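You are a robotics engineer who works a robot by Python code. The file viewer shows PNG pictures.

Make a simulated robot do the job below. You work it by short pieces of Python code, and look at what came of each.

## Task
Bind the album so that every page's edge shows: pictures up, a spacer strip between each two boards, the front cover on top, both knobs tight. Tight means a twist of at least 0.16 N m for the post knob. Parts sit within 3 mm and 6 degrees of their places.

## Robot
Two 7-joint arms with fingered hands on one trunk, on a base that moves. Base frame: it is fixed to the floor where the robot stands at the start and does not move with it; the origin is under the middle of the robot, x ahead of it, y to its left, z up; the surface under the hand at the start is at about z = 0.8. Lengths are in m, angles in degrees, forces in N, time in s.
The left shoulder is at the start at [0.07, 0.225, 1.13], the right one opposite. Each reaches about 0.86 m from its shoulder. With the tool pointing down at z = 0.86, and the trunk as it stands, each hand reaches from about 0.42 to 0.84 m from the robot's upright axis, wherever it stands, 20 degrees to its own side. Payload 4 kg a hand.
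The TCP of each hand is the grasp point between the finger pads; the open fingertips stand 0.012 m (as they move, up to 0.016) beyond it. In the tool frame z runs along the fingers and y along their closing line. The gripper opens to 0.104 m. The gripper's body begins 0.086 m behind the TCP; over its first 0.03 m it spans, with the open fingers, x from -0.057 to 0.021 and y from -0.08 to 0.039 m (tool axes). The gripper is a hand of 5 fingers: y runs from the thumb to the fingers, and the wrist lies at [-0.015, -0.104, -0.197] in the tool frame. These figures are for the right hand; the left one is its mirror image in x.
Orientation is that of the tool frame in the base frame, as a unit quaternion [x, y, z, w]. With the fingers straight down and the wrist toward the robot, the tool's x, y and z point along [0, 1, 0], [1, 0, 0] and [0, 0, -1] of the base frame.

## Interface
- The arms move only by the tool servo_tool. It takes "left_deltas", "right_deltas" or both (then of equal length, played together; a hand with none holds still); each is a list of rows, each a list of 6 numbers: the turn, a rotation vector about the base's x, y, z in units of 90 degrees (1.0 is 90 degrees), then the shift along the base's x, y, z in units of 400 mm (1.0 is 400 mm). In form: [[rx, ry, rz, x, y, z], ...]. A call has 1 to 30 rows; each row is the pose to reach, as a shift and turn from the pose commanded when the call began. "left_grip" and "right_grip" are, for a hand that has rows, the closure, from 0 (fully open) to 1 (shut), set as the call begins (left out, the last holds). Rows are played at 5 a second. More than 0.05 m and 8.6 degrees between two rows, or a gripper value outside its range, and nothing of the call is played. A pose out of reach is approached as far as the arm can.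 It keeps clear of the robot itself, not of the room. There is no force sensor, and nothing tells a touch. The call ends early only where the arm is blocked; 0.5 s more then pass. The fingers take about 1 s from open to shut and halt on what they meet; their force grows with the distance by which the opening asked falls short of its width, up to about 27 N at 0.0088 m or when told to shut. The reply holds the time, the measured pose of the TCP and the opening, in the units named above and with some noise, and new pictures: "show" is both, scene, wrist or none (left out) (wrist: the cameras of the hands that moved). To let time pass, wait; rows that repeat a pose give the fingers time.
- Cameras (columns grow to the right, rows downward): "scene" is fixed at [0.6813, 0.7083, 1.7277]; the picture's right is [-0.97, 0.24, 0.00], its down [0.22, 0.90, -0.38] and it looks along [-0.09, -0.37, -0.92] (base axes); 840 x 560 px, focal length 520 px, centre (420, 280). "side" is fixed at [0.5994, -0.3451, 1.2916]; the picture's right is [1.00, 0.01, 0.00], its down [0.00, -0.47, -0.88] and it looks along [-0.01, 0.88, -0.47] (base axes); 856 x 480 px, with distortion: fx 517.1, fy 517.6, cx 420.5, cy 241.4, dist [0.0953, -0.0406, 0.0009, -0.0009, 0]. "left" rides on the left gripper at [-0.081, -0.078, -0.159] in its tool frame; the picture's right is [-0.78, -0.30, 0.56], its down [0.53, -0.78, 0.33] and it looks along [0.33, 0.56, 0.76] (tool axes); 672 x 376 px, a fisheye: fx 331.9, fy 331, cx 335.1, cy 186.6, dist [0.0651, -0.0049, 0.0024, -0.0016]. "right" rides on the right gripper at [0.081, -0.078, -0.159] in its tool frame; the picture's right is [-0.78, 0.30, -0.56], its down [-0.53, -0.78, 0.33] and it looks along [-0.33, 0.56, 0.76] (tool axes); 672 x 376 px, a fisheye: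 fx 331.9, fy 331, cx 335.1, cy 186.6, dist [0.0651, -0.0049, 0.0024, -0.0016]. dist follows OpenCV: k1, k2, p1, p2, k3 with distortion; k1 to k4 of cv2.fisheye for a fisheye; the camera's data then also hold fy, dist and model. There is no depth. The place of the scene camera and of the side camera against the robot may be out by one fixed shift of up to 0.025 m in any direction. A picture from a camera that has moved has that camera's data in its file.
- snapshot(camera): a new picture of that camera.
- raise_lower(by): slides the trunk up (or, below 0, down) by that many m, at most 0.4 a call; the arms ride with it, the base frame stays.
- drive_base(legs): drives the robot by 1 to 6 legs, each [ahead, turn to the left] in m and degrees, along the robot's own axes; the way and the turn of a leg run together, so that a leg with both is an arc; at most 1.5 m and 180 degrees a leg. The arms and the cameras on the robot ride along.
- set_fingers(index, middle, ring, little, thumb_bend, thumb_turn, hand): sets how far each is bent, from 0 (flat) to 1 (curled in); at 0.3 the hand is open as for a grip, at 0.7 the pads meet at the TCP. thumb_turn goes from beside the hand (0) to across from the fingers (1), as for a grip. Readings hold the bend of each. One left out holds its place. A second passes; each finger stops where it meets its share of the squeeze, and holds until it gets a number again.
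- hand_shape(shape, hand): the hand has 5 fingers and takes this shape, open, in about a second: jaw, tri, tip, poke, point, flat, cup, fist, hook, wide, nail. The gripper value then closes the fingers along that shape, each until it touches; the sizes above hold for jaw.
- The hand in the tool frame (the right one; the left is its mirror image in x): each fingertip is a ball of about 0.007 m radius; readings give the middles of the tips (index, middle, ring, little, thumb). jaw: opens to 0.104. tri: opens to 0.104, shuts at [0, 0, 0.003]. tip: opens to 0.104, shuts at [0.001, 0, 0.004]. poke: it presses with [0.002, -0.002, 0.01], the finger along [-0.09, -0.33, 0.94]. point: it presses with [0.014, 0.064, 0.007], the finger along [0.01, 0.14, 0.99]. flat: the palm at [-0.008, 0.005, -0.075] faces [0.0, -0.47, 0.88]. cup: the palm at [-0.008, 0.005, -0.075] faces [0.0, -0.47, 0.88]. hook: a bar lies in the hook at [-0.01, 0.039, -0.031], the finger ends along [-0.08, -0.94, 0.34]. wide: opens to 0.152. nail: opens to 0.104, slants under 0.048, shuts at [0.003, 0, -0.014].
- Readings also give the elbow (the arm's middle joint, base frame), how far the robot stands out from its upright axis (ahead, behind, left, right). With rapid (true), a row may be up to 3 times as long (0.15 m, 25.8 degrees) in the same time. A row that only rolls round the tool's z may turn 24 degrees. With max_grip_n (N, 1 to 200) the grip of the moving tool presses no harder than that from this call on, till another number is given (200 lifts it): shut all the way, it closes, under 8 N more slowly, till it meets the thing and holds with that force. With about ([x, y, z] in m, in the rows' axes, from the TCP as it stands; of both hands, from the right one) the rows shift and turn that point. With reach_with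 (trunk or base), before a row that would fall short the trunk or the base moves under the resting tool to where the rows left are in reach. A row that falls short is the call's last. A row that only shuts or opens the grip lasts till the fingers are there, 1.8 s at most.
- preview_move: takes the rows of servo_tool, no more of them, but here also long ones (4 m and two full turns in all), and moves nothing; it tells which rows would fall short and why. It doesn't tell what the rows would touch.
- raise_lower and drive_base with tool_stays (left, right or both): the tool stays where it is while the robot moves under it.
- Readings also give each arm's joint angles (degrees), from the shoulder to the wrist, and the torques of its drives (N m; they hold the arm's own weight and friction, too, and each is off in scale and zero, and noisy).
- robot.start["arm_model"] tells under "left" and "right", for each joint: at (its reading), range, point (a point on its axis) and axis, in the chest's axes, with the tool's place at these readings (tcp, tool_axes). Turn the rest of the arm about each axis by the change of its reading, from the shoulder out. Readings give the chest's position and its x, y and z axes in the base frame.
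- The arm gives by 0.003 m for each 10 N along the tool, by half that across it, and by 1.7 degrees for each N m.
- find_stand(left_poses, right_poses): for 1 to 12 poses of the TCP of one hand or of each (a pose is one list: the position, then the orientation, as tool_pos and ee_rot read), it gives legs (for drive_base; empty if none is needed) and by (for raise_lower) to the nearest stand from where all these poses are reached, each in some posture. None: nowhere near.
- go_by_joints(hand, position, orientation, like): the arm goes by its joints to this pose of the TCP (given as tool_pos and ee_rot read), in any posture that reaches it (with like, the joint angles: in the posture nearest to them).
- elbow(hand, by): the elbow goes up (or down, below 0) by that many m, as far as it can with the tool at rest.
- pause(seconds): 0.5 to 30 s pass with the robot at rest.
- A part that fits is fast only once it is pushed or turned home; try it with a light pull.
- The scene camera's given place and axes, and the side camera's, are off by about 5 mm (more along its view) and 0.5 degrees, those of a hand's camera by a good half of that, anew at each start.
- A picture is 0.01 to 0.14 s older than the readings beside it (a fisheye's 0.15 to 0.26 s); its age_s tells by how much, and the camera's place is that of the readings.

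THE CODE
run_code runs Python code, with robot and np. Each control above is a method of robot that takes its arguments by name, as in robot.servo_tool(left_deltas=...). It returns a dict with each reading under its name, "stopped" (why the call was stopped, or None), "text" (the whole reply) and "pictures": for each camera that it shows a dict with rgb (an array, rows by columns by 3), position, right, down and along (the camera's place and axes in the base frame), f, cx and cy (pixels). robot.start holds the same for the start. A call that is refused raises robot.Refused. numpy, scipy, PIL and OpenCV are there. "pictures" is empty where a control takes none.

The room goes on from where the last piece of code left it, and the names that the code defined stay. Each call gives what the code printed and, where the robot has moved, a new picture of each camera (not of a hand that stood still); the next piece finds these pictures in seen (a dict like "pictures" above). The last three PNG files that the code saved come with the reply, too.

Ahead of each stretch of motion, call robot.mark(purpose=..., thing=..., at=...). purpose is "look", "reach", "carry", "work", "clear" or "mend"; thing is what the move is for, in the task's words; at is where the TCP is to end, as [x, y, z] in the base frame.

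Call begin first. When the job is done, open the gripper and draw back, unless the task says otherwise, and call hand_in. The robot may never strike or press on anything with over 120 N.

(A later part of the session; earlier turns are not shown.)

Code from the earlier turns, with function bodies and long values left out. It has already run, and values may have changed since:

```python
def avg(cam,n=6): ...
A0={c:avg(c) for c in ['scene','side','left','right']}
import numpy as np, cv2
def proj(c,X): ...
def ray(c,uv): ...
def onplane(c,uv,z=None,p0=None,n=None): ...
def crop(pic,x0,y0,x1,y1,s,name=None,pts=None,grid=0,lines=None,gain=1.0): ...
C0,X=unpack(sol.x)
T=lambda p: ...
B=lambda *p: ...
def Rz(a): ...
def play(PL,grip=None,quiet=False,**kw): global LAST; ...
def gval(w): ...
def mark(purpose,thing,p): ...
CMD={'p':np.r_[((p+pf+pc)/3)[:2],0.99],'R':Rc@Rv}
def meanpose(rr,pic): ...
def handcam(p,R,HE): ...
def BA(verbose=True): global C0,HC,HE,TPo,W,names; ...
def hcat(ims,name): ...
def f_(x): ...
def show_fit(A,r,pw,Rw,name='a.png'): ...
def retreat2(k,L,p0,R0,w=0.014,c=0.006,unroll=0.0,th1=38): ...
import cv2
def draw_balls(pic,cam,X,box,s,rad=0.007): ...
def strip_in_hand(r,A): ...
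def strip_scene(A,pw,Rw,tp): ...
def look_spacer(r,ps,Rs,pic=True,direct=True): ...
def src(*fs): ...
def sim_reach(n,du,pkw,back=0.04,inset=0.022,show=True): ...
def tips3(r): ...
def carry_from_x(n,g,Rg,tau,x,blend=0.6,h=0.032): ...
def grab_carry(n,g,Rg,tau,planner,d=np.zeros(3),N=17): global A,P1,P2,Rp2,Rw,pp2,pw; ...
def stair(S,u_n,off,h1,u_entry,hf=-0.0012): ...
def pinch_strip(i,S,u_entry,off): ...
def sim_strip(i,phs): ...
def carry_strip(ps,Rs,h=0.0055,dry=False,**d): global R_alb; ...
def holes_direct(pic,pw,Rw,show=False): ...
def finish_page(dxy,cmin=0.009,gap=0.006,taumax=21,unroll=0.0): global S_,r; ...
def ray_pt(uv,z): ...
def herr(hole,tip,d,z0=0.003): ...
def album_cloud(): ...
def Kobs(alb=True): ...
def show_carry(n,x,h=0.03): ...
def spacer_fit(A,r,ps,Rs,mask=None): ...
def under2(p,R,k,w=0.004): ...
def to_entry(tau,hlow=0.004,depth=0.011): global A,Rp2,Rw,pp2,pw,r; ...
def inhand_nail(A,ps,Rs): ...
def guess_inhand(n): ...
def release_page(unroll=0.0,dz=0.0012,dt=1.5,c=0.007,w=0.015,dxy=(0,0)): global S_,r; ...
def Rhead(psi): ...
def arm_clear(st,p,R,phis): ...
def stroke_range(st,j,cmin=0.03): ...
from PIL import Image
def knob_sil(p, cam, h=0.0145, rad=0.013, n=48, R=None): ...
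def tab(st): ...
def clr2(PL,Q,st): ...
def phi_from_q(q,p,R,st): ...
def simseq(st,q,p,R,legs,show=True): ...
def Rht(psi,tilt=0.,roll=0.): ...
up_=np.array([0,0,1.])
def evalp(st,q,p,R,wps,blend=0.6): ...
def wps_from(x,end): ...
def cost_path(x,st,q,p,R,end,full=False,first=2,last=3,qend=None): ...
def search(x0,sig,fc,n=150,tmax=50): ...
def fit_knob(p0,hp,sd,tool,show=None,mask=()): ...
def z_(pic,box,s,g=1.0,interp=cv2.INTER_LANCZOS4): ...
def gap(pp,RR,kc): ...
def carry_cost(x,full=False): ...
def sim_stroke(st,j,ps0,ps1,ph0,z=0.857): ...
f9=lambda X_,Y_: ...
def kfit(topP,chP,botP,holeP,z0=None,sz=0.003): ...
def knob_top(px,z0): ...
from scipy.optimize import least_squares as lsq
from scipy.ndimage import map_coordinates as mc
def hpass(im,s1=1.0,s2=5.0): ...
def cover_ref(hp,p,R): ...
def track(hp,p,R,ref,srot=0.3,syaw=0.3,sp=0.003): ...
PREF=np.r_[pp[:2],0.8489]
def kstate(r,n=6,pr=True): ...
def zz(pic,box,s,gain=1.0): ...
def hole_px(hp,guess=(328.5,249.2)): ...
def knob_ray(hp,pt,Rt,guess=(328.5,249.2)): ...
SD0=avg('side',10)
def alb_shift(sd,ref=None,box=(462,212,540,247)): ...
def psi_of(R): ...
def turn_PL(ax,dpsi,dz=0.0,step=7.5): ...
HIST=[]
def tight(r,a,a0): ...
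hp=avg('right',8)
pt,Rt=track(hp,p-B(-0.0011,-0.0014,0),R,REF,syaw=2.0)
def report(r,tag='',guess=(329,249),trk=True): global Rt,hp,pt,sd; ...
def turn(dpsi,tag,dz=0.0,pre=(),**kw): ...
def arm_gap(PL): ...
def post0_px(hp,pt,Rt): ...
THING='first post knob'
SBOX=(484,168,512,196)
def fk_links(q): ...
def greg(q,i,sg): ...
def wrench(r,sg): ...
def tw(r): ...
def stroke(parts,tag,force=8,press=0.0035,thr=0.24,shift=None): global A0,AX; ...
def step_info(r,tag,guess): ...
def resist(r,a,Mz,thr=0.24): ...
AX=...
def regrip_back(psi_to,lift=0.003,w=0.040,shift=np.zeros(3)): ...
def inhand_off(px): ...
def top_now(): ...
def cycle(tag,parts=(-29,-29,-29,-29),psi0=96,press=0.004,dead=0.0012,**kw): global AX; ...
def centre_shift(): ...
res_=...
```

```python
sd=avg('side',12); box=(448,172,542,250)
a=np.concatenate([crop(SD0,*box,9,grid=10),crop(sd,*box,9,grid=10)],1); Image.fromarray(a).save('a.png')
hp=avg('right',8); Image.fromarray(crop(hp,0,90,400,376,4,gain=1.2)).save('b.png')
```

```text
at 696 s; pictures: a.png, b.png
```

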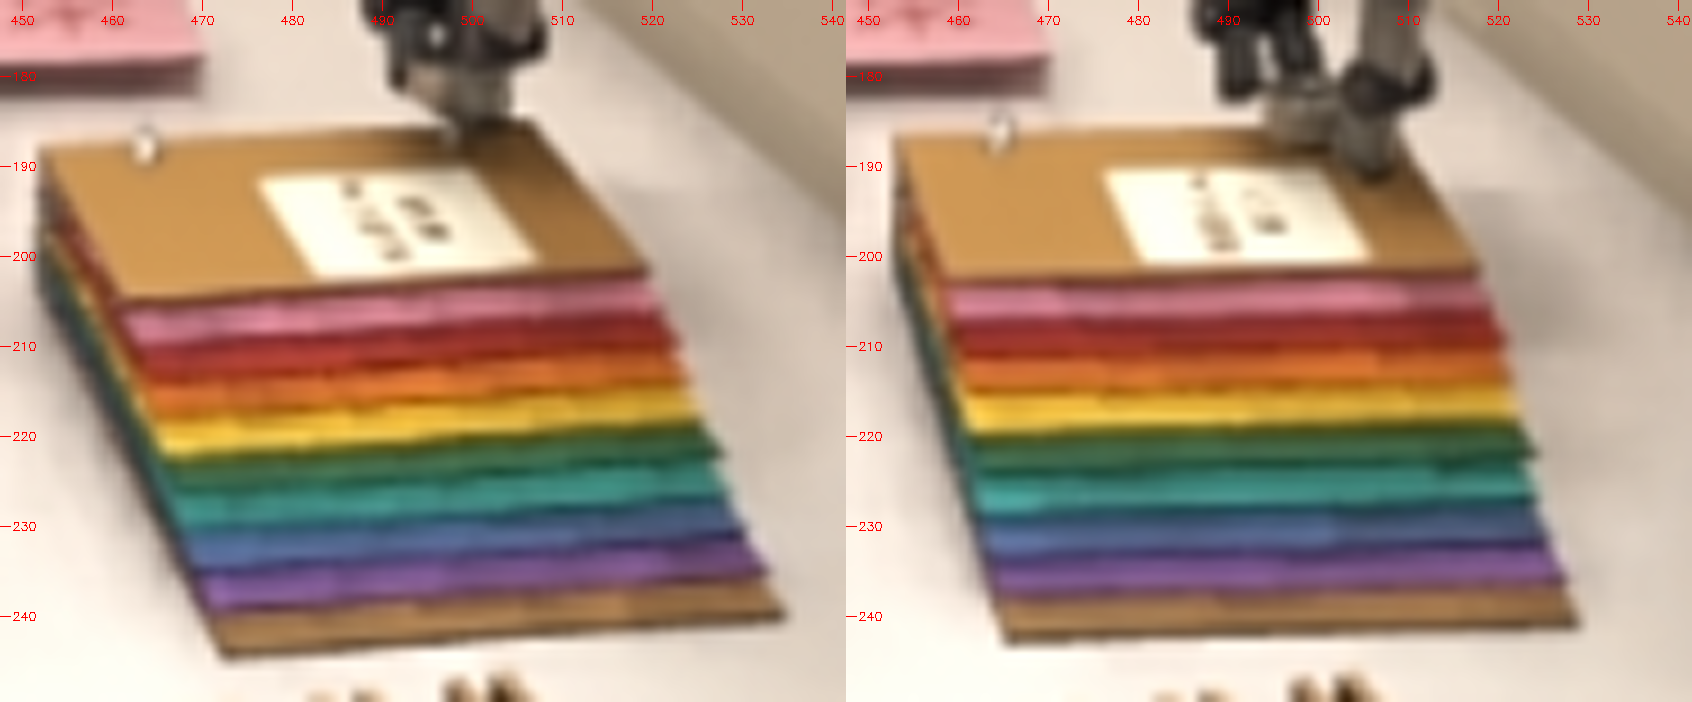

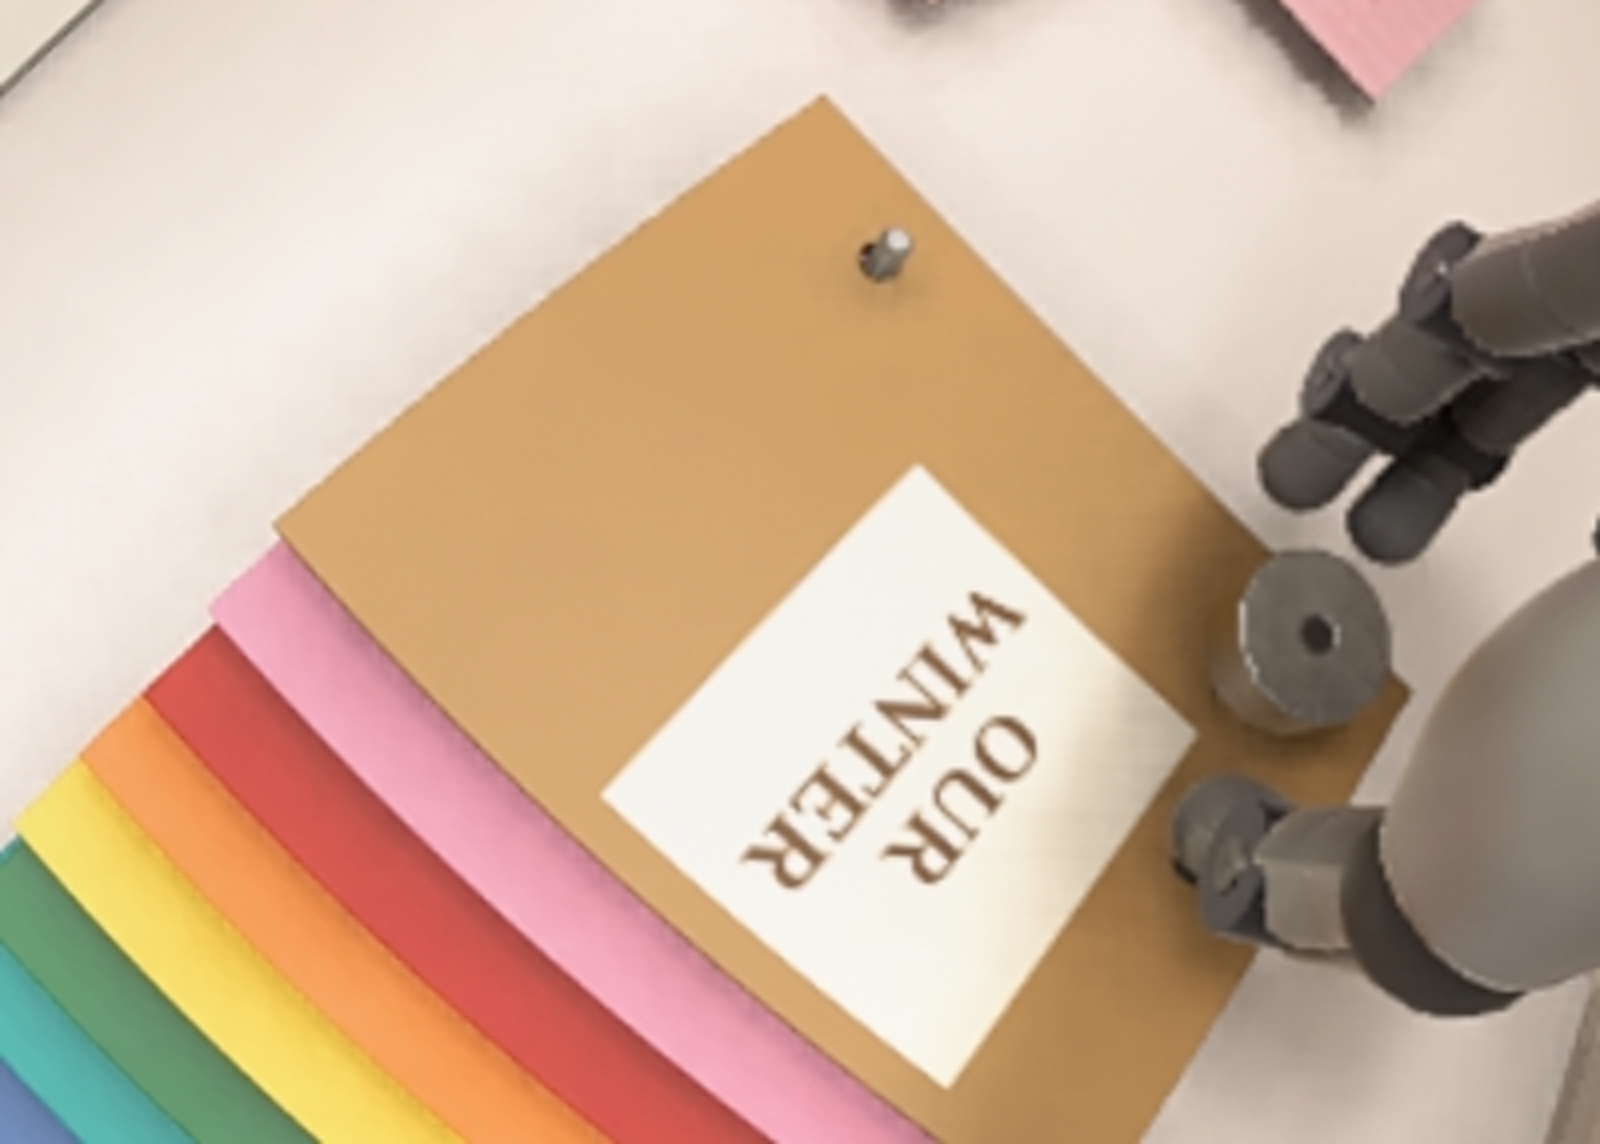

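```python
def centre_shift():
    # knob centre from the bore's pixel, at its known height, so that a shift of the cover does not mislead
    px=hole_px(hp,(328,250))+[0.45,0]; X=onplane(handcam(pt,Rt,HE),np.array([px]),z=PREF[2]+KTOP)[0]; e=X-pt; e[2]=0
    dz=ZGRIP-(pt-PREF)[2]; return 0.8*(B(0.0,-0.0005,0)+e)+0.7*np.clip(dz,-0.002,0.002)*up_
KTOP=0.0056; ZGRIP=0.0061
print(T(centre_shift()))
ps=psi_of(CMD['R']); tot=-20-ps
r,res_=cycle('k1 s19',force=13,press=0.0015,psi0=94,parts=(tot/5,)*5)
if not res_: post0_px(hp,pt,Rt)
```

```text
[0.0006 0.0013 0.0006]
k1 s19 psi 71.1 album [-6.03  8.53 -0.48] tq [14.17, 1.82, 6.44, -0.75, 0.17, 0.56, -0.02] w 0.0177 z 0.8538 over cmd -0.6 hole [326.8 250.5]
     F [ 0.7 -0.  -1.6] twist 0.17
k1 s19 psi 48.4 album [-6.06  8.41 -0.36] tq [13.55, -1.04, 7.24, -1.73, 0.04, 0.43, 0.0] w 0.0177 z 0.8541 over cmd -0.3 hole [326.7 251.1]
     F [ 0.2  0.3 -1.7] twist 0.11
k1 s19 psi 25.9 album [-6.09  7.82 -0.2 ] tq [13.18, -2.06, 6.54, -1.99, 0.01, 0.15, -0.01] w 0.0178 z 0.8538 over cmd -0.5 hole [326.7 250.4]
     F [-0.7 -0.2 -2.4] twist 0.04
k1 s19 psi 2.8 album [-6.18  7.78 -0.18] tq [13.7, -0.75, 6.63, -2.1, -0.39, 0.08, 0.03] w 0.0174 z 0.8537 over cmd -0.6 hole [326.4 250.2]
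     F [-0.   0.1 -2.2] twist 0.08
k1 s19 psi -19.9 album [-6.56  7.98 -0.31] tq [14.27, -1.3, 6.05, -2.89, -0.37, -0.06, 0.04] w 0.0179 z 0.8539 over cmd -0.5 hole [327.  251.1]
     F [ 0.3  0.5 -2. ] twist 0.16
tips [[7.9, 13.6, 3.4], [-9.5, 14.5, 2.5], [0.3, -17.2, 2.8]] roll -3 pitch 0 [0.64, 0.65, 1.0, 1.0, 0.62, 1.0]
t 707.6 stop None tcp [0.9317 0.5318 0.8561] err mm [-0.8  0.7  0.2] deg [0.2 0.1 0.2] w 0.0411 q [ 78.  32. -87.  26. 125. -67. -76.] elbow [0.68  0.301 1.106] chest z 1.1653
track: n 7230 shift mm [4.57 2.97 0.58] rot [ 1.09 -0.   -0.43] corr 0.98
hole px [324.56 251.37] | if on the axis: top over tip 6.03 mm, across -1.21 mm | tcp - tip [ 1.25 -0.26  7.17]
k1 s19 open psi 94.1 album [-6.43  7.76 -0.58] tq [15.67, 0.97, 3.97, 0.27, 0.65, 0.23, 0.0] w 0.0411 z 0.8555 over cmd -0.4 hole [324.6 251.4]
post0 tip px [221.85 150.9 ] minus predicted [0.42 1.13] mm [ 0.62 -0.36  0.  ]
at 708 s; pictures: scene, side, a.png
```

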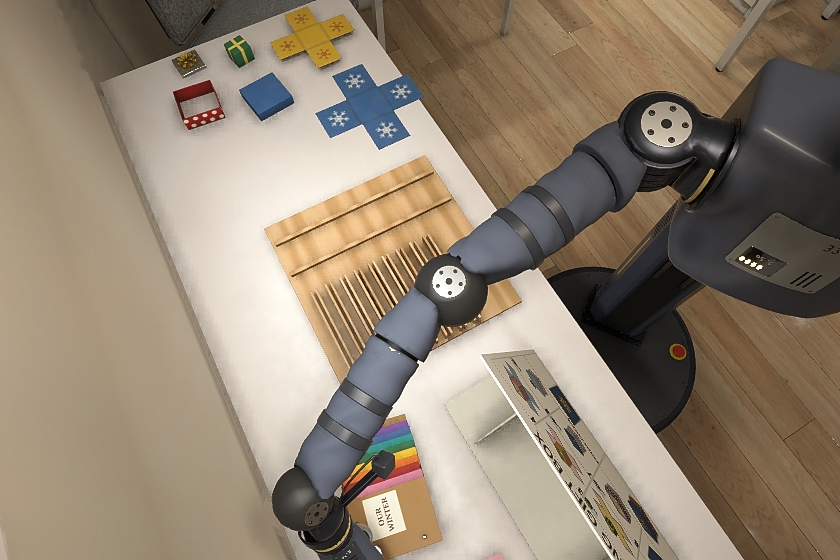

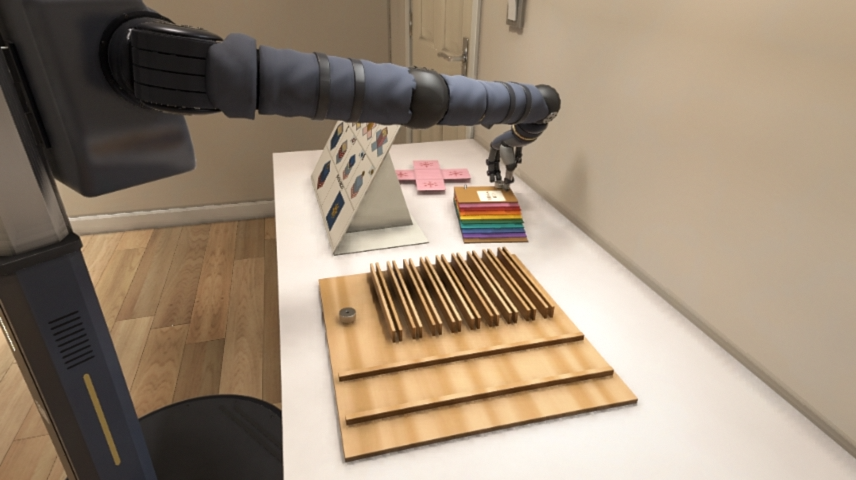

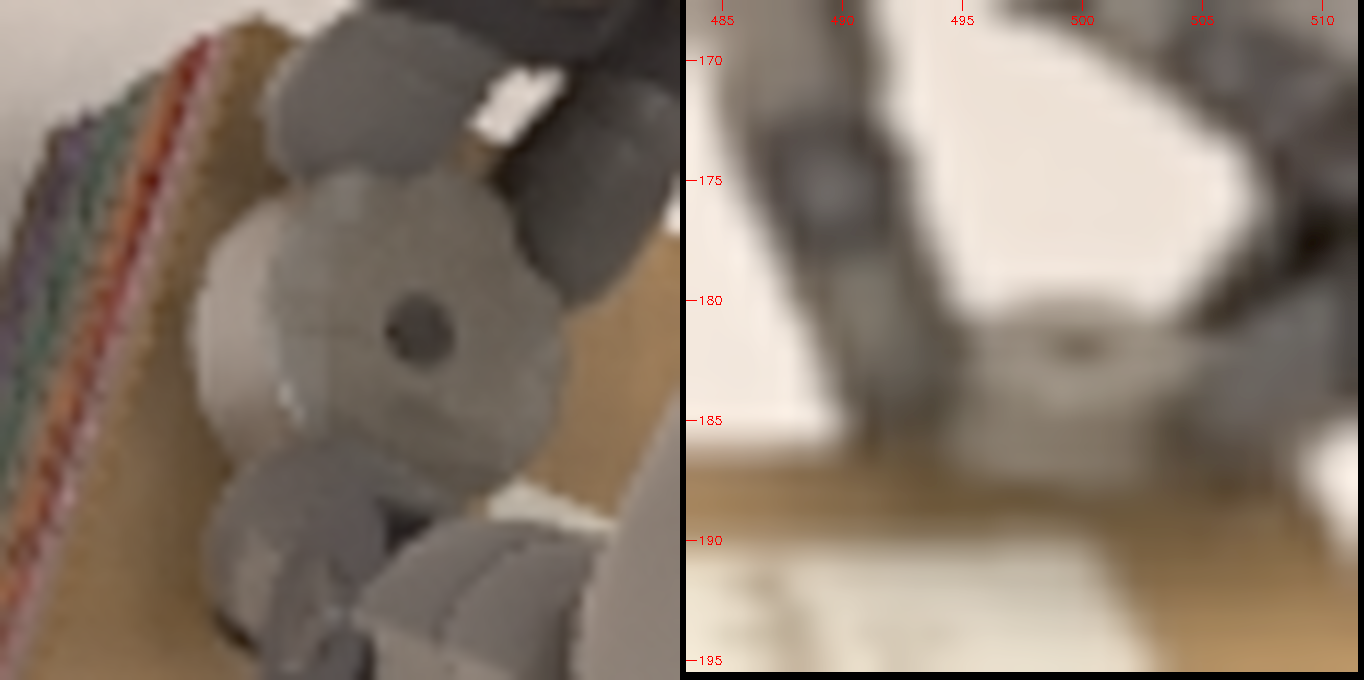

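```python
KTOP=0.0058; ZGRIP=0.0072
print(T(centre_shift()))
ps=psi_of(CMD['R']); tot=-20-ps
r,res_=cycle('k1 s20',force=18,press=0.0035,psi0=93,parts=(tot/5,)*5,thr=0.30)
if not res_: post0_px(hp,pt,Rt)
```

```text
[-0.0001 -0.0007  0.    ]
k1 s20 psi 71.2 album [-6.98  9.43 -0.88] tq [13.09, 1.92, 5.58, -1.09, 0.03, 0.48, -0.02] w 0.0169 z 0.8540 over cmd 1.6 hole [326.9 253.3]
     F [ 1.1 -0.3 -3.7] twist 0.20
k1 s20 psi 48.5 album [-7.17  9.39 -0.94] tq [12.97, 0.01, 5.84, -1.81, -0.08, 0.34, 0.04] w 0.0161 z 0.8534 over cmd 1.0 hole [328.3 252.4]
     F [ 0.7 -0.3 -4.1] twist 0.23
k1 s20 psi 25.9 album [-7.25  8.76 -1.22] tq [12.99, -1.04, 6.12, -2.61, -0.16, 0.12, 0.04] w 0.017 z 0.8535 over cmd 1.1 hole [328.6 251.9]
     F [ 1.1 -0.4 -3.7] twist 0.09
k1 s20 psi 2.8 album [-7.68  8.86 -1.61] tq [12.91, -1.59, 6.02, -2.52, -0.07, -0.05, 0.0] w 0.0171 z 0.8531 over cmd 0.8 hole [328.6 251.8]
     F [ 0.1 -0.2 -3.4] twist 0.09
RESISTANCE after -91.19999999999999
tips [[9.6, 11.6, 3.4], [-9.2, 14.8, 2.1], [0.1, -16.7, 2.2]] roll -10 pitch 1 [0.66, 0.65, 1.0, 1.0, 0.62, 1.0]
at 713 s; pictures: scene, right, side, a.png
```

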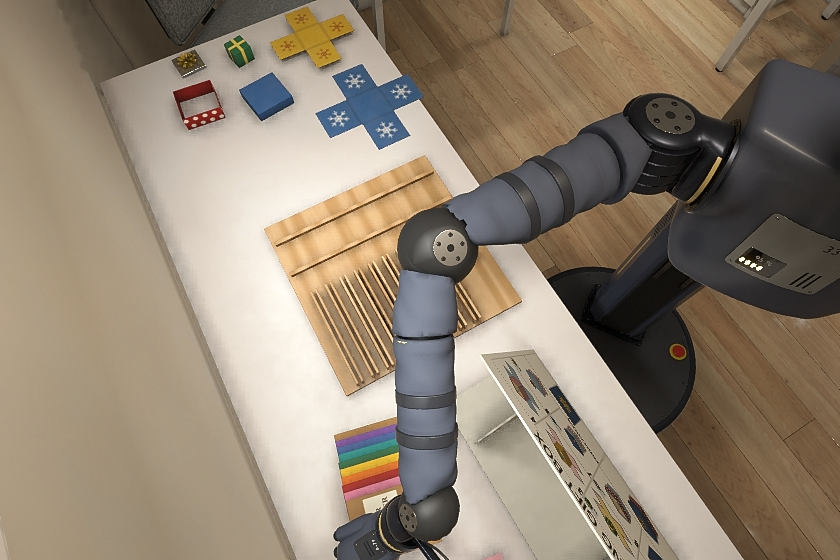

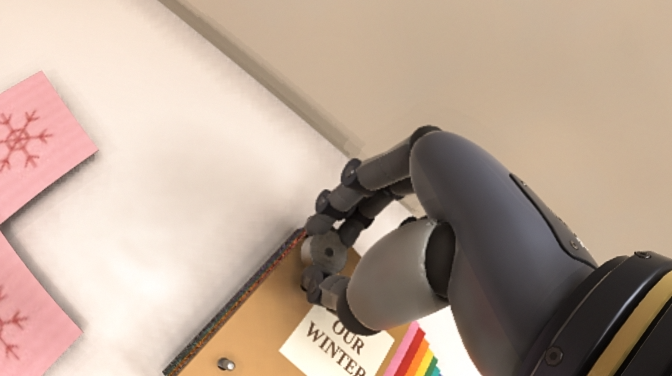

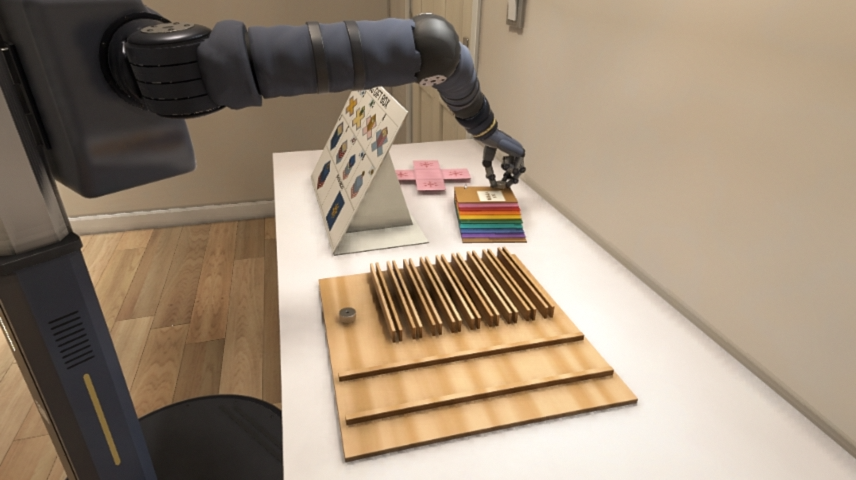

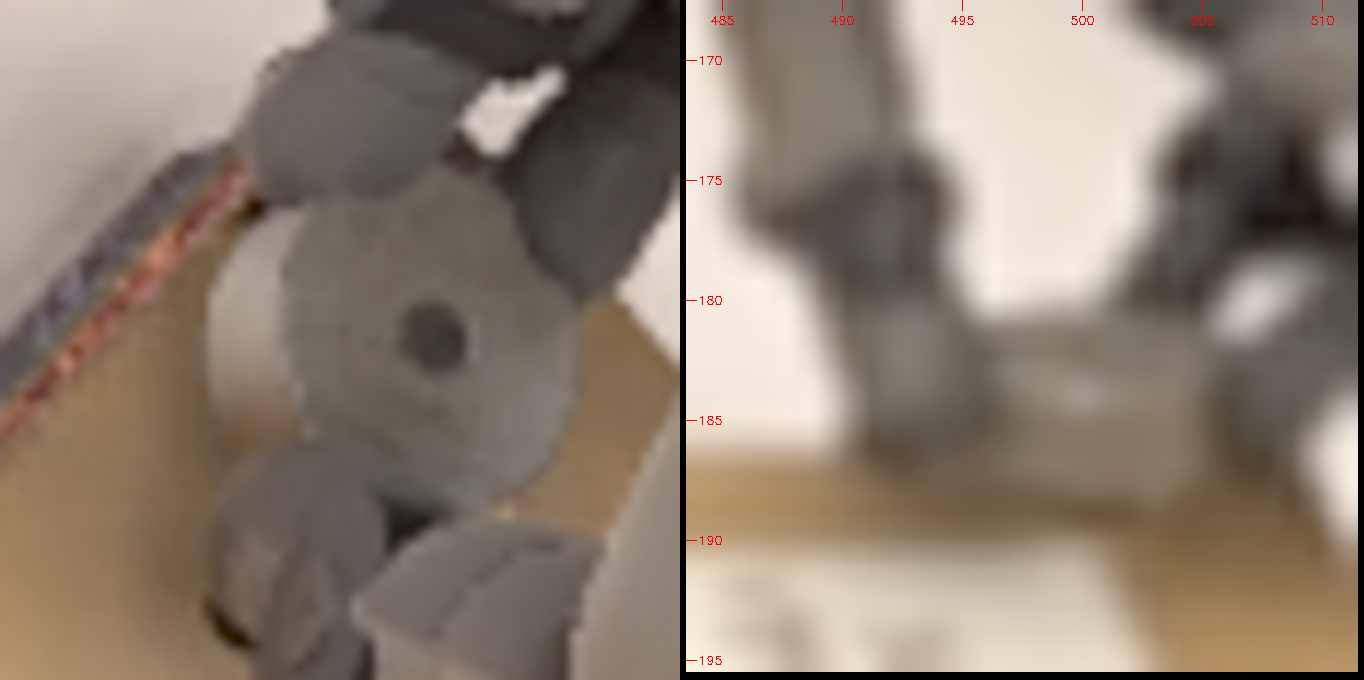

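```python
def stroke(parts,tag,force=8,press=0.0035,thr=0.24,shift=None,ythr=1.6):
    global AX,A0
    A0=alb_shift(avg('side',3)); a0=A0[0]; done=0; pre=[(CMD['p'],CMD['R'])]; sh=np.zeros(3)
    if shift is not None and np.linalg.norm(shift)>0.0008: sh=shift; pre=[(CMD['p']+sh,CMD['R'])]*6
    g=arm_gap(turn_PL(AX,sum(parts))); assert min(x[0] for x in g)>15,g
    for i,dps in enumerate(parts):
        if i==0:
            T_=turn_PL(AX,dps,step=8.5); PL=pre+[(a+sh-press*up_*min(1,(k_+1)/2),b) for k_,(a,b) in enumerate(T_)]; AX=AX+sh
            r=play(PL,quiet=True,grip=1.0,max_grip_n=force)
        else: r=play(turn_PL(AX,dps,step=8.5),quiet=True)
        a=report(r,tag,trk=False,guess=HIST[-1][4] if i else (328,250)); done+=dps; F,Mz,_=tw(r); print('     F',np.round(F,1),'twist %.2f'%Mz)
        if Mz>thr or r['right_joint torques'][6]>0.16 or a[0]-a0<-ythr: print('RESISTANCE after',done); return r,True,a
        a0=a[0]
    return r,False,a
_as=alb_shift
def alb_shift(sd,ref=None,box=(462,212,540,247)):
    ref=SD0 if ref is None else ref; x0,y0,x1,y1=box; yy,xx=np.mgrid[y0:y1,x0:x1].astype(float)
    f=lambda im:[cv2.GaussianBlur(np.log(im[...,c]+8),(0,0),1.0)-cv2.GaussianBlur(np.log(im[...,c]+8),(0,0),4) for c in range(3)]
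    a,b=f(ref['rgbf'].astype(np.float32)),f(sd['rgbf'].astype(np.float32)); c=C0['side']
    zz_=np.interp(yy.ravel(),[205,243],[0.84,0.803]); d=ray(c,np.c_[xx.ravel(),yy.ravel()]); X=c['position']+d*((zz_-c['position'][2])/d[:,2])[:,None]; va=np.concatenate([k_[y0:y1,x0:x1].ravel() for k_ in a])
    def res_(x):
        uv=proj(c,(X-PREF)@Rz(x[0]).T+PREF+B(x[1]*1e-3,x[2]*1e-3,0)); return np.r_[np.concatenate([mc(k_,uv.T[::-1],order=1) for k_ in b])-va,x[1]*0.02,x[2]*0.01]
    l=np.array(HIST[-1][2],float)
    best=min((lsq(res_,l+[a0,0,0],jac=lambda x:np.array([(res_(x+0.05*e)-res_(x-0.05*e))/0.1 for e in np.eye(3)]).T,max_nfev=15) for a0 in (0,-3,-7,-12,-18)),key=lambda s:s.cost)
    return np.round(best.x,2)
mark('work',THING,CMD['p'])
r=play(turn_PL(AX,-20-psi_of(CMD['R']),step=8.5),quiet=True); a,Mz=step_info(r,'k1 s20',HIST[-1][4])
ims=[z_(hp,(275,210,360,295),8,1.5),zz(sd,SBOX,24,1.6)]; hcat(ims,'a.png')
if a[0]>-9.5:
    r=regrip_back(92,lift=0.0035); report(r,'k1 s20 open',guess=(326,250)); post0_px(hp,pt,Rt)
```

```text
k1 s20 psi -19.6 album [-24.48  13.96  -6.99] tq [12.89, -0.67, 5.03, -2.74, -0.12, -0.23, -0.01] w 0.0173 z 0.8527 over cmd 0.4 hole [329.8 252.2]
     F [ 0.4 -0.6 -4.4] twist 0.14
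at 714 s; pictures: scene, right, side, a.png
```

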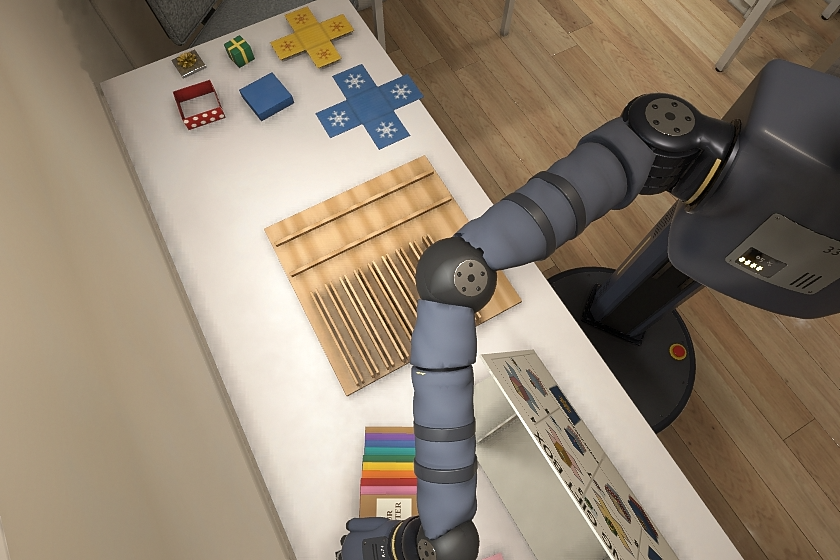

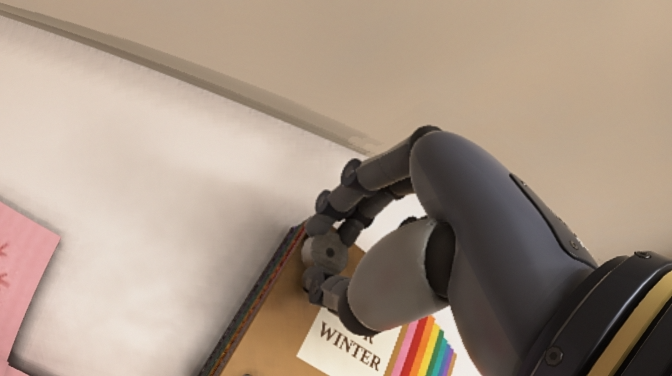

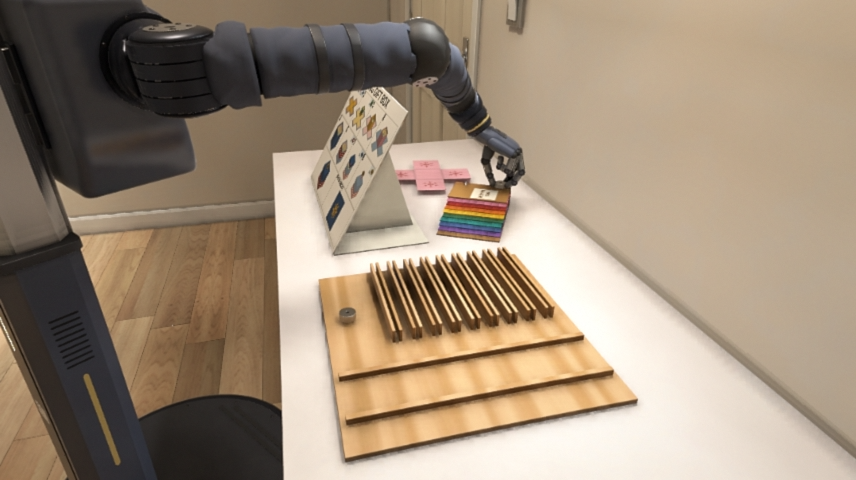

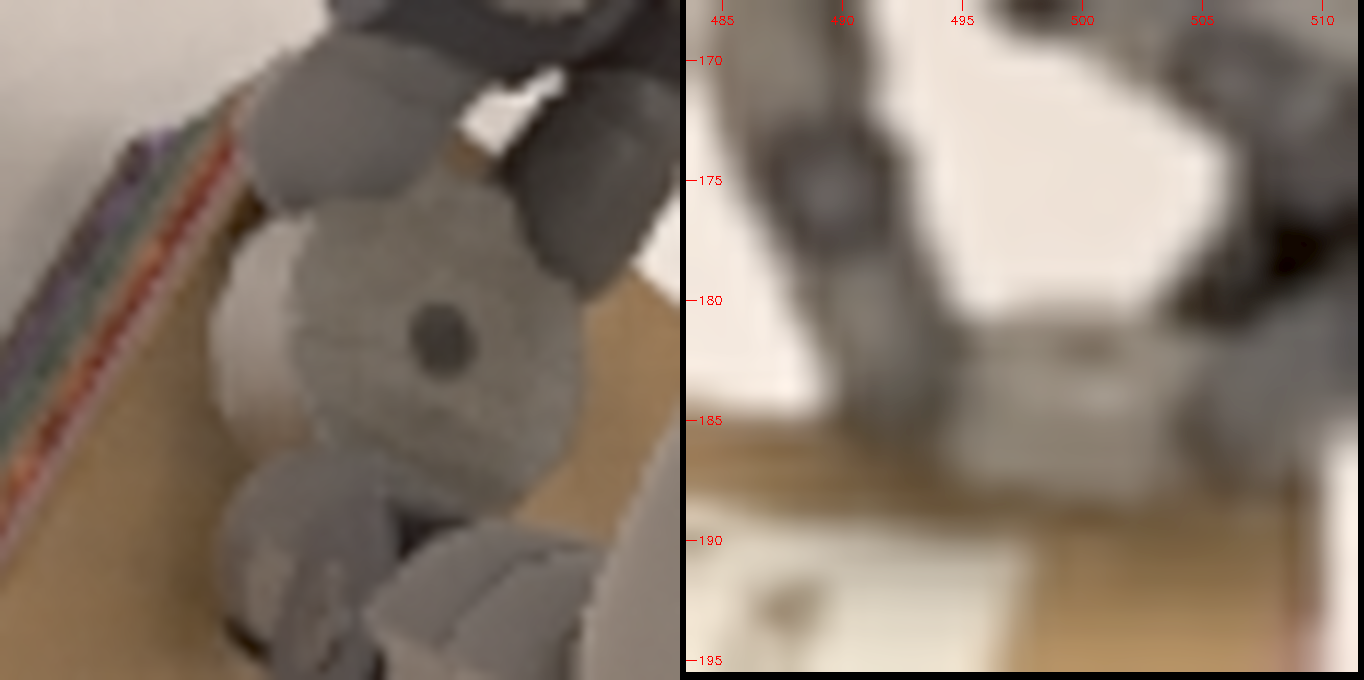

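```python
def alb_shift(sd,ref=None,box=(462,212,540,247),starts=(0,-3,-7,-12,-18,6,12,18,24,30)):
    ref=SD0 if ref is None else ref; x0,y0,x1,y1=box; yy,xx=np.mgrid[y0:y1,x0:x1].astype(float)
    f=lambda im:[cv2.GaussianBlur(np.log(im[...,c]+8),(0,0),1.0)-cv2.GaussianBlur(np.log(im[...,c]+8),(0,0),4) for c in range(3)]
    a,b=f(ref['rgbf'].astype(np.float32)),f(sd['rgbf'].astype(np.float32)); c=C0['side']
    zz_=np.interp(yy.ravel(),[205,243],[0.84,0.803]); d=ray(c,np.c_[xx.ravel(),yy.ravel()]); X=c['position']+d*((zz_-c['position'][2])/d[:,2])[:,None]; va=np.concatenate([k_[y0:y1,x0:x1].ravel() for k_ in a])
    def res_(x):
        uv=proj(c,(X-PREF)@Rz(x[0]).T+PREF+B(x[1]*1e-3,x[2]*1e-3,0)); return np.r_[np.concatenate([mc(k_,uv.T[::-1],order=1) for k_ in b])-va,x[1]*0.02,x[2]*0.01]
    l=np.array(HIST[-1][2],float); l[1:]=T(AX-PREF)[:2]*1000+[-1,2] if THING=='first post knob' else l[1:]
    best=min((lsq(res_,l+[a0,0,0],jac=lambda x:np.array([(res_(x+0.05*e)-res_(x-0.05*e))/0.1 for e in np.eye(3)]).T,max_nfev=15) for a0 in starts),key=lambda s:s.cost)
    return np.round(best.x,2)
T_=turn_PL(AX,+30,step=6); PL=[(CMD['p']+0.003*up_,CMD['R'])]+[(a+0.0035*up_,b) for a,b in T_]
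print(arm_gap(PL))
mark('mend','album',PL[-1][0])
r=play(PL,quiet=True); a,Mz=step_info(r,'k1 back',HIST[-1][4]); tips3(r)
hcat([z_(hp,(275,210,360,295),8,1.5),zz(sd,SBOX,24,1.6)],'a.png')
```

```text
[(32, 25, [96, 40, -122, 71, 64, -48, 75], np.float64(0.0)), (32, 25, [96, 40, -122, 71, 64, -48, 75], np.float64(0.0001))]
k1 back psi 9.9 album [-28.8   13.39  -8.22] tq [15.16, -1.24, 7.62, -2.61, -0.58, 0.09, -0.07] w 0.0159 z 0.8533 over cmd -2.6 hole [324.8 253.5]
     F [-0.6 -0.4  1.2] twist 0.00
tips [[8.5, 12.9, 4.0], [-9.4, 12.1, 1.6], [7.8, -17.3, 2.1]] roll 3 pitch 1 [0.65, 0.67, 1.0, 1.0, 0.62, 0.98]
at 715 s; pictures: scene, right, side, a.png
```

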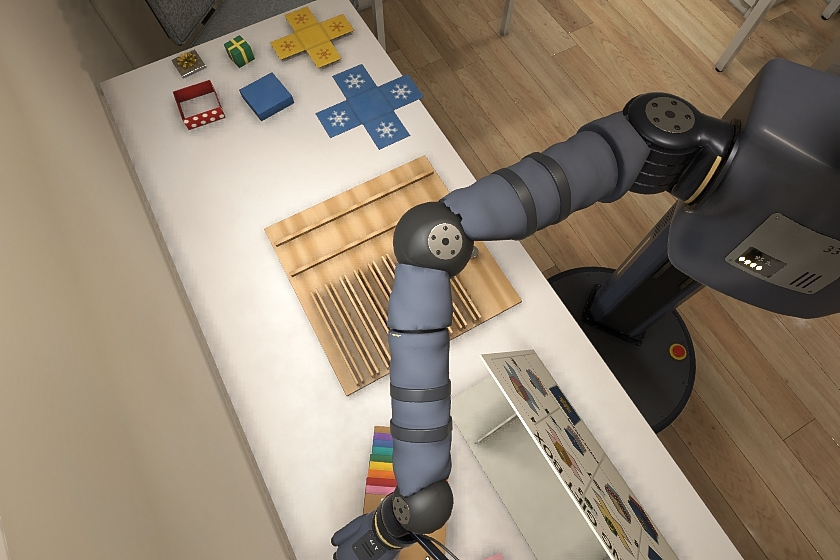

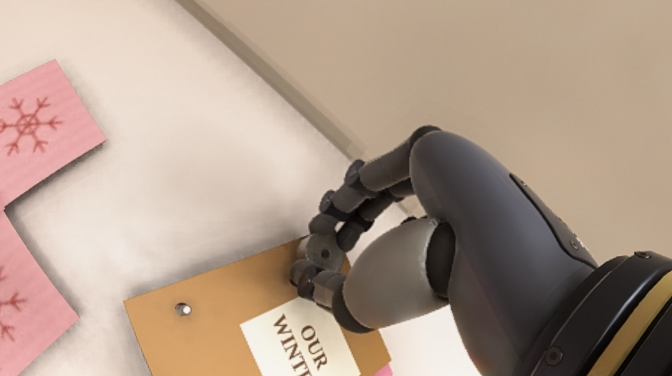

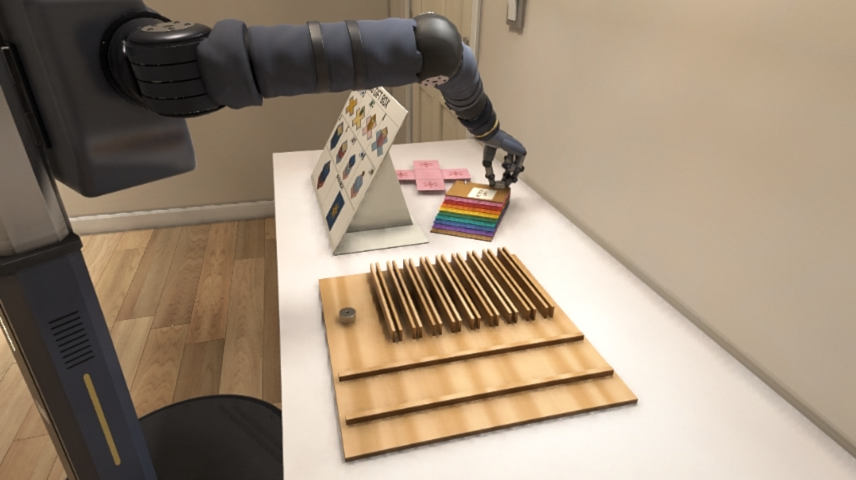

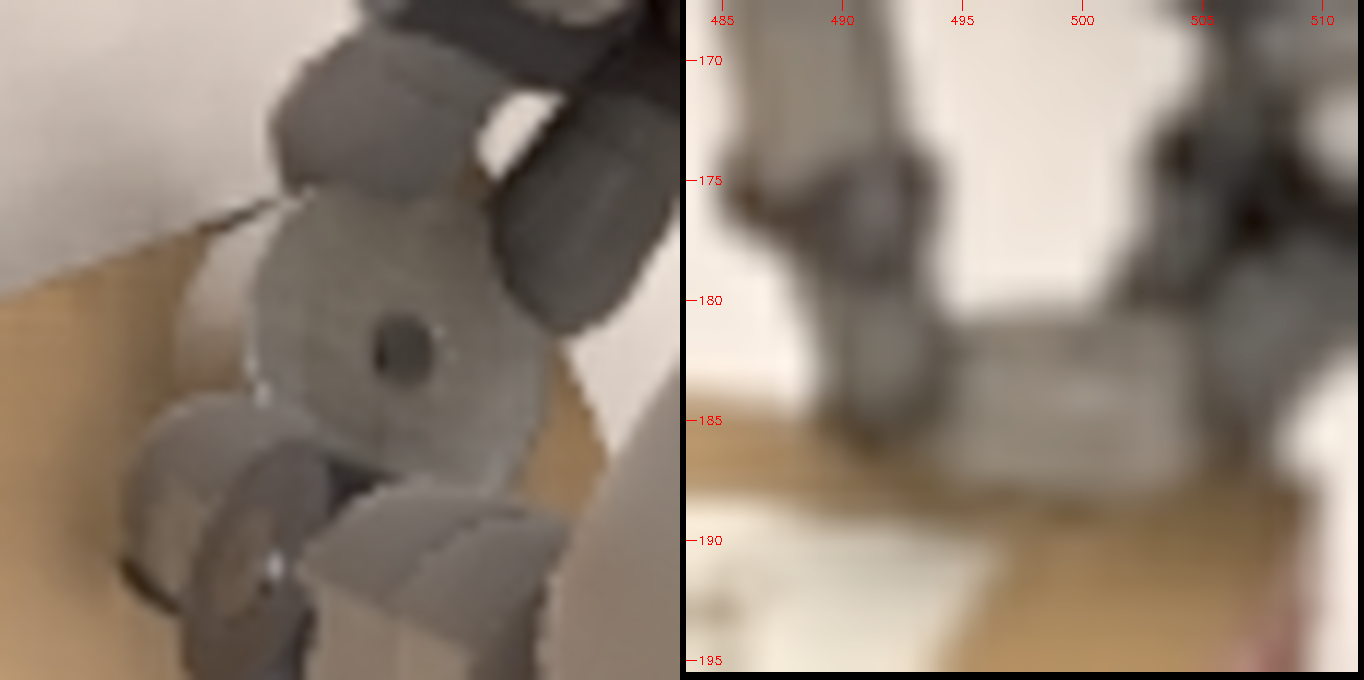

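```python
mark('work',THING,CMD['p'])
T_=turn_PL(AX,+15,step=8); PL=[(CMD['p'],CMD['R'])]+[(a+0.001*up_,b) for a,b in T_]; PL+=[PL[-1]]*2
r=play(PL,grip=gval(0.038)); tips3(r); a,Mz=step_info(r,'k1 open',(326,251))
p,R=meanpose(r,hp); px=hole_px(avg('right',6),(326,251))+[0.45,0]
for zt in (0.8526,0.8536,0.8546): print(zt,'knob - tcp',np.round(T(onplane(handcam(p,R,HE),np.array([px]),z=zt)[0]-p)*1000,1))
sd=avg('side',10); X=p+np.array(r['right_fingertips'])[[0,1,4]]@R.T
hcat([z_(hp,(275,200,365,300),8,1.5),draw_balls(sd,C0['side'],X,(480,168,520,200),22)],'a.png')
```

```text
t 717.4 stop None tcp [0.9311 0.5332 0.8553] err mm [-0.7  1.6 -1.6] deg [ 0.1 -0.4 -0.1] w 0.0381 q [  96.   43. -122.   72.   70.  -38.   57.] elbow [0.683 0.244 1.182] chest z 1.1635
tips [[7.9, 25.7, 4.9], [-7.2, 25.7, 4.0], [0.1, -26.5, 2.9]] roll 0 pitch 2 [0.55, 0.56, 0.95, 0.96, 0.55, 1.0]
k1 open psi 24.9 album [-28.65  13.5   -8.3 ] tq [14.16, -0.83, 7.58, -2.3, -0.37, 0.32, -0.01] w 0.0381 z 0.8555 over cmd -1.4 hole [321.8 254.4]
     F [ 0.1 -0.1 -0.5] twist 0.03
0.8526 knob - tcp [-1.9 -0.7 -2.9]
0.8536 knob - tcp [-2.5 -0.4 -1.9]
0.8546 knob - tcp [-3.1 -0.1 -0.9]
at 717 s; pictures: scene, right, side, a.png
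```

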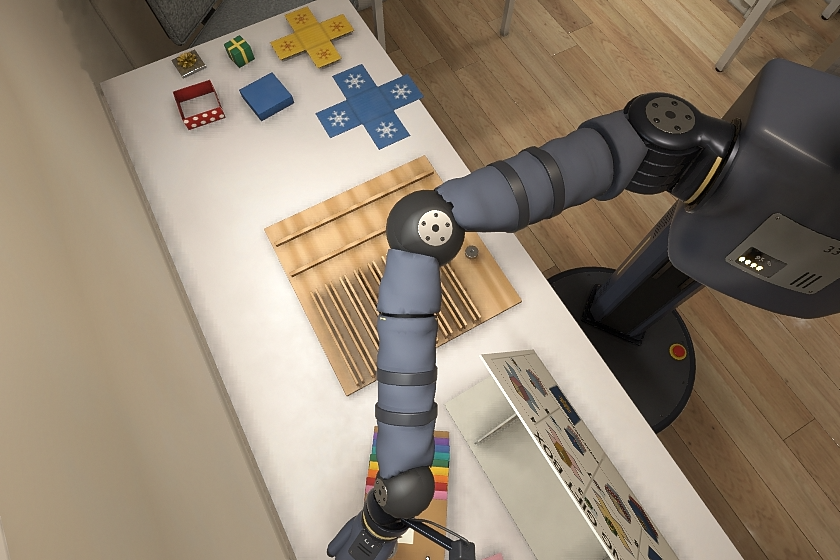

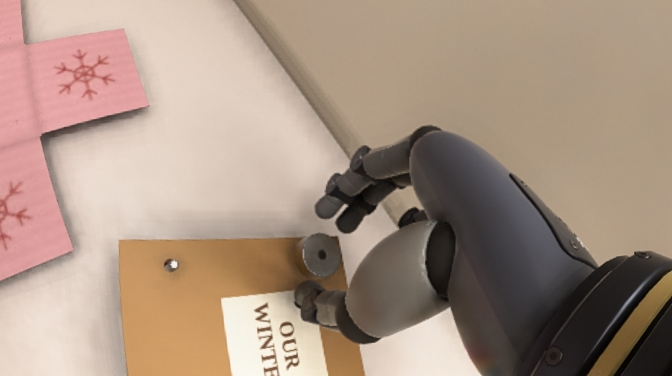

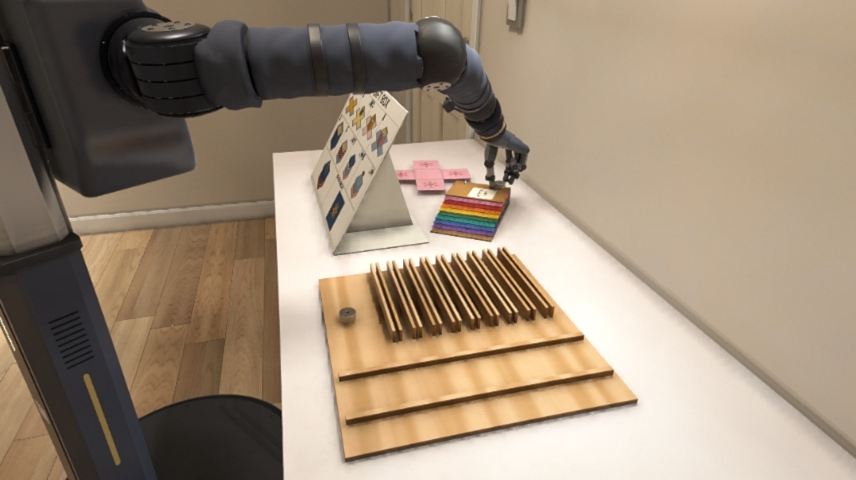

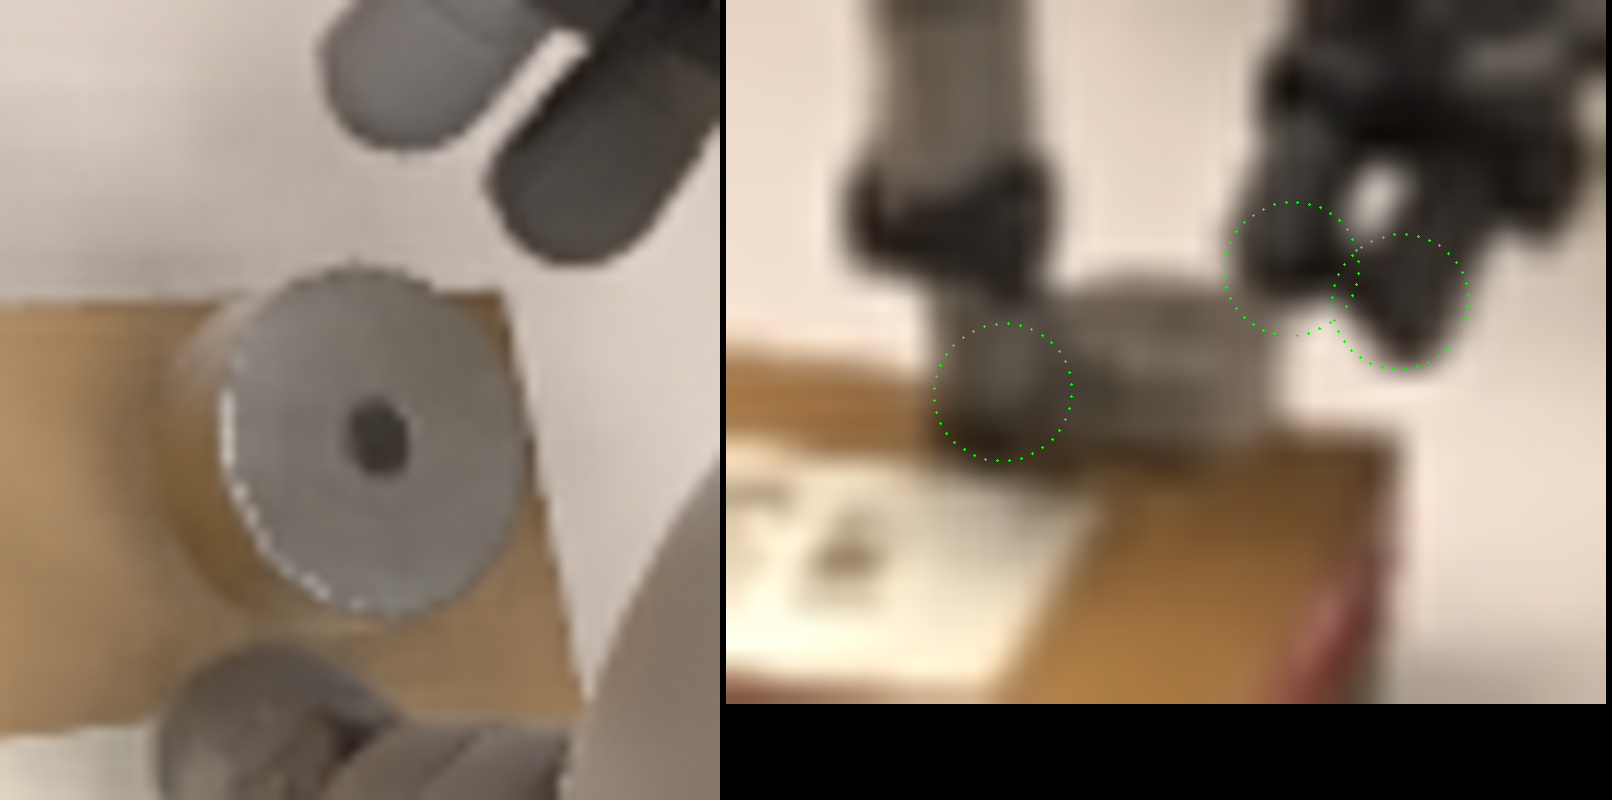

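```python
sh=B(-0.0022,-0.0005,-0.0018); AX=CMD['p']+sh
mark('work',THING,CMD['p']+sh-0.011*up_)
p0=CMD['p']+sh
PL=[(p0,CMD['R'])]*7+[(p0-d_*up_,CMD['R']) for d_ in (0.004,0.008,0.011,0.011)]
r=play(PL,grip=1.0,max_grip_n=200); tips3(r); a,Mz=step_info(r,'k1 press',(328,250))
p,R=meanpose(r,hp); X=p+np.array(r['right_fingertips'])[[0,1,4]]@R.T; print(np.round(T(X),4).tolist())
sd=avg('side',10); hcat([z_(hp,(275,200,365,300),8,1.5),draw_balls(sd,C0['side'],X,(480,168,520,200),22)],'a.png')
```

```text
t 719.7 stop None tcp [0.9289 0.5324 0.8527] err mm [-0.7  1.3  8.6] deg [ 0.3 -0.2 -0.2] w 0.0157 q [  95.   43. -122.   71.   70.  -38.   57.] elbow [0.681 0.242 1.174] chest z 1.1644
tips [[8.0, 13.9, 4.5], [-8.2, 12.3, 2.8], [0.3, -16.8, 2.5]] roll 6 pitch 2 [0.64, 0.66, 1.0, 1.0, 0.62, 1.0]
k1 press psi 24.8 album [-28.47  12.58  -7.72] tq [8.51, -2.38, 3.08, -0.92, 0.21, 0.09, -0.08] w 0.0157 z 0.8521 over cmd 8.1 hole [327.4 250.7]
     F [  1.7   1.6 -13.3] twist -0.12
[[0.9379, 0.5461, 0.8477], [0.9432, 0.5308, 0.8494], [0.9133, 0.5263, 0.8495]]
at 720 s; pictures: scene, right, side, a.png
```

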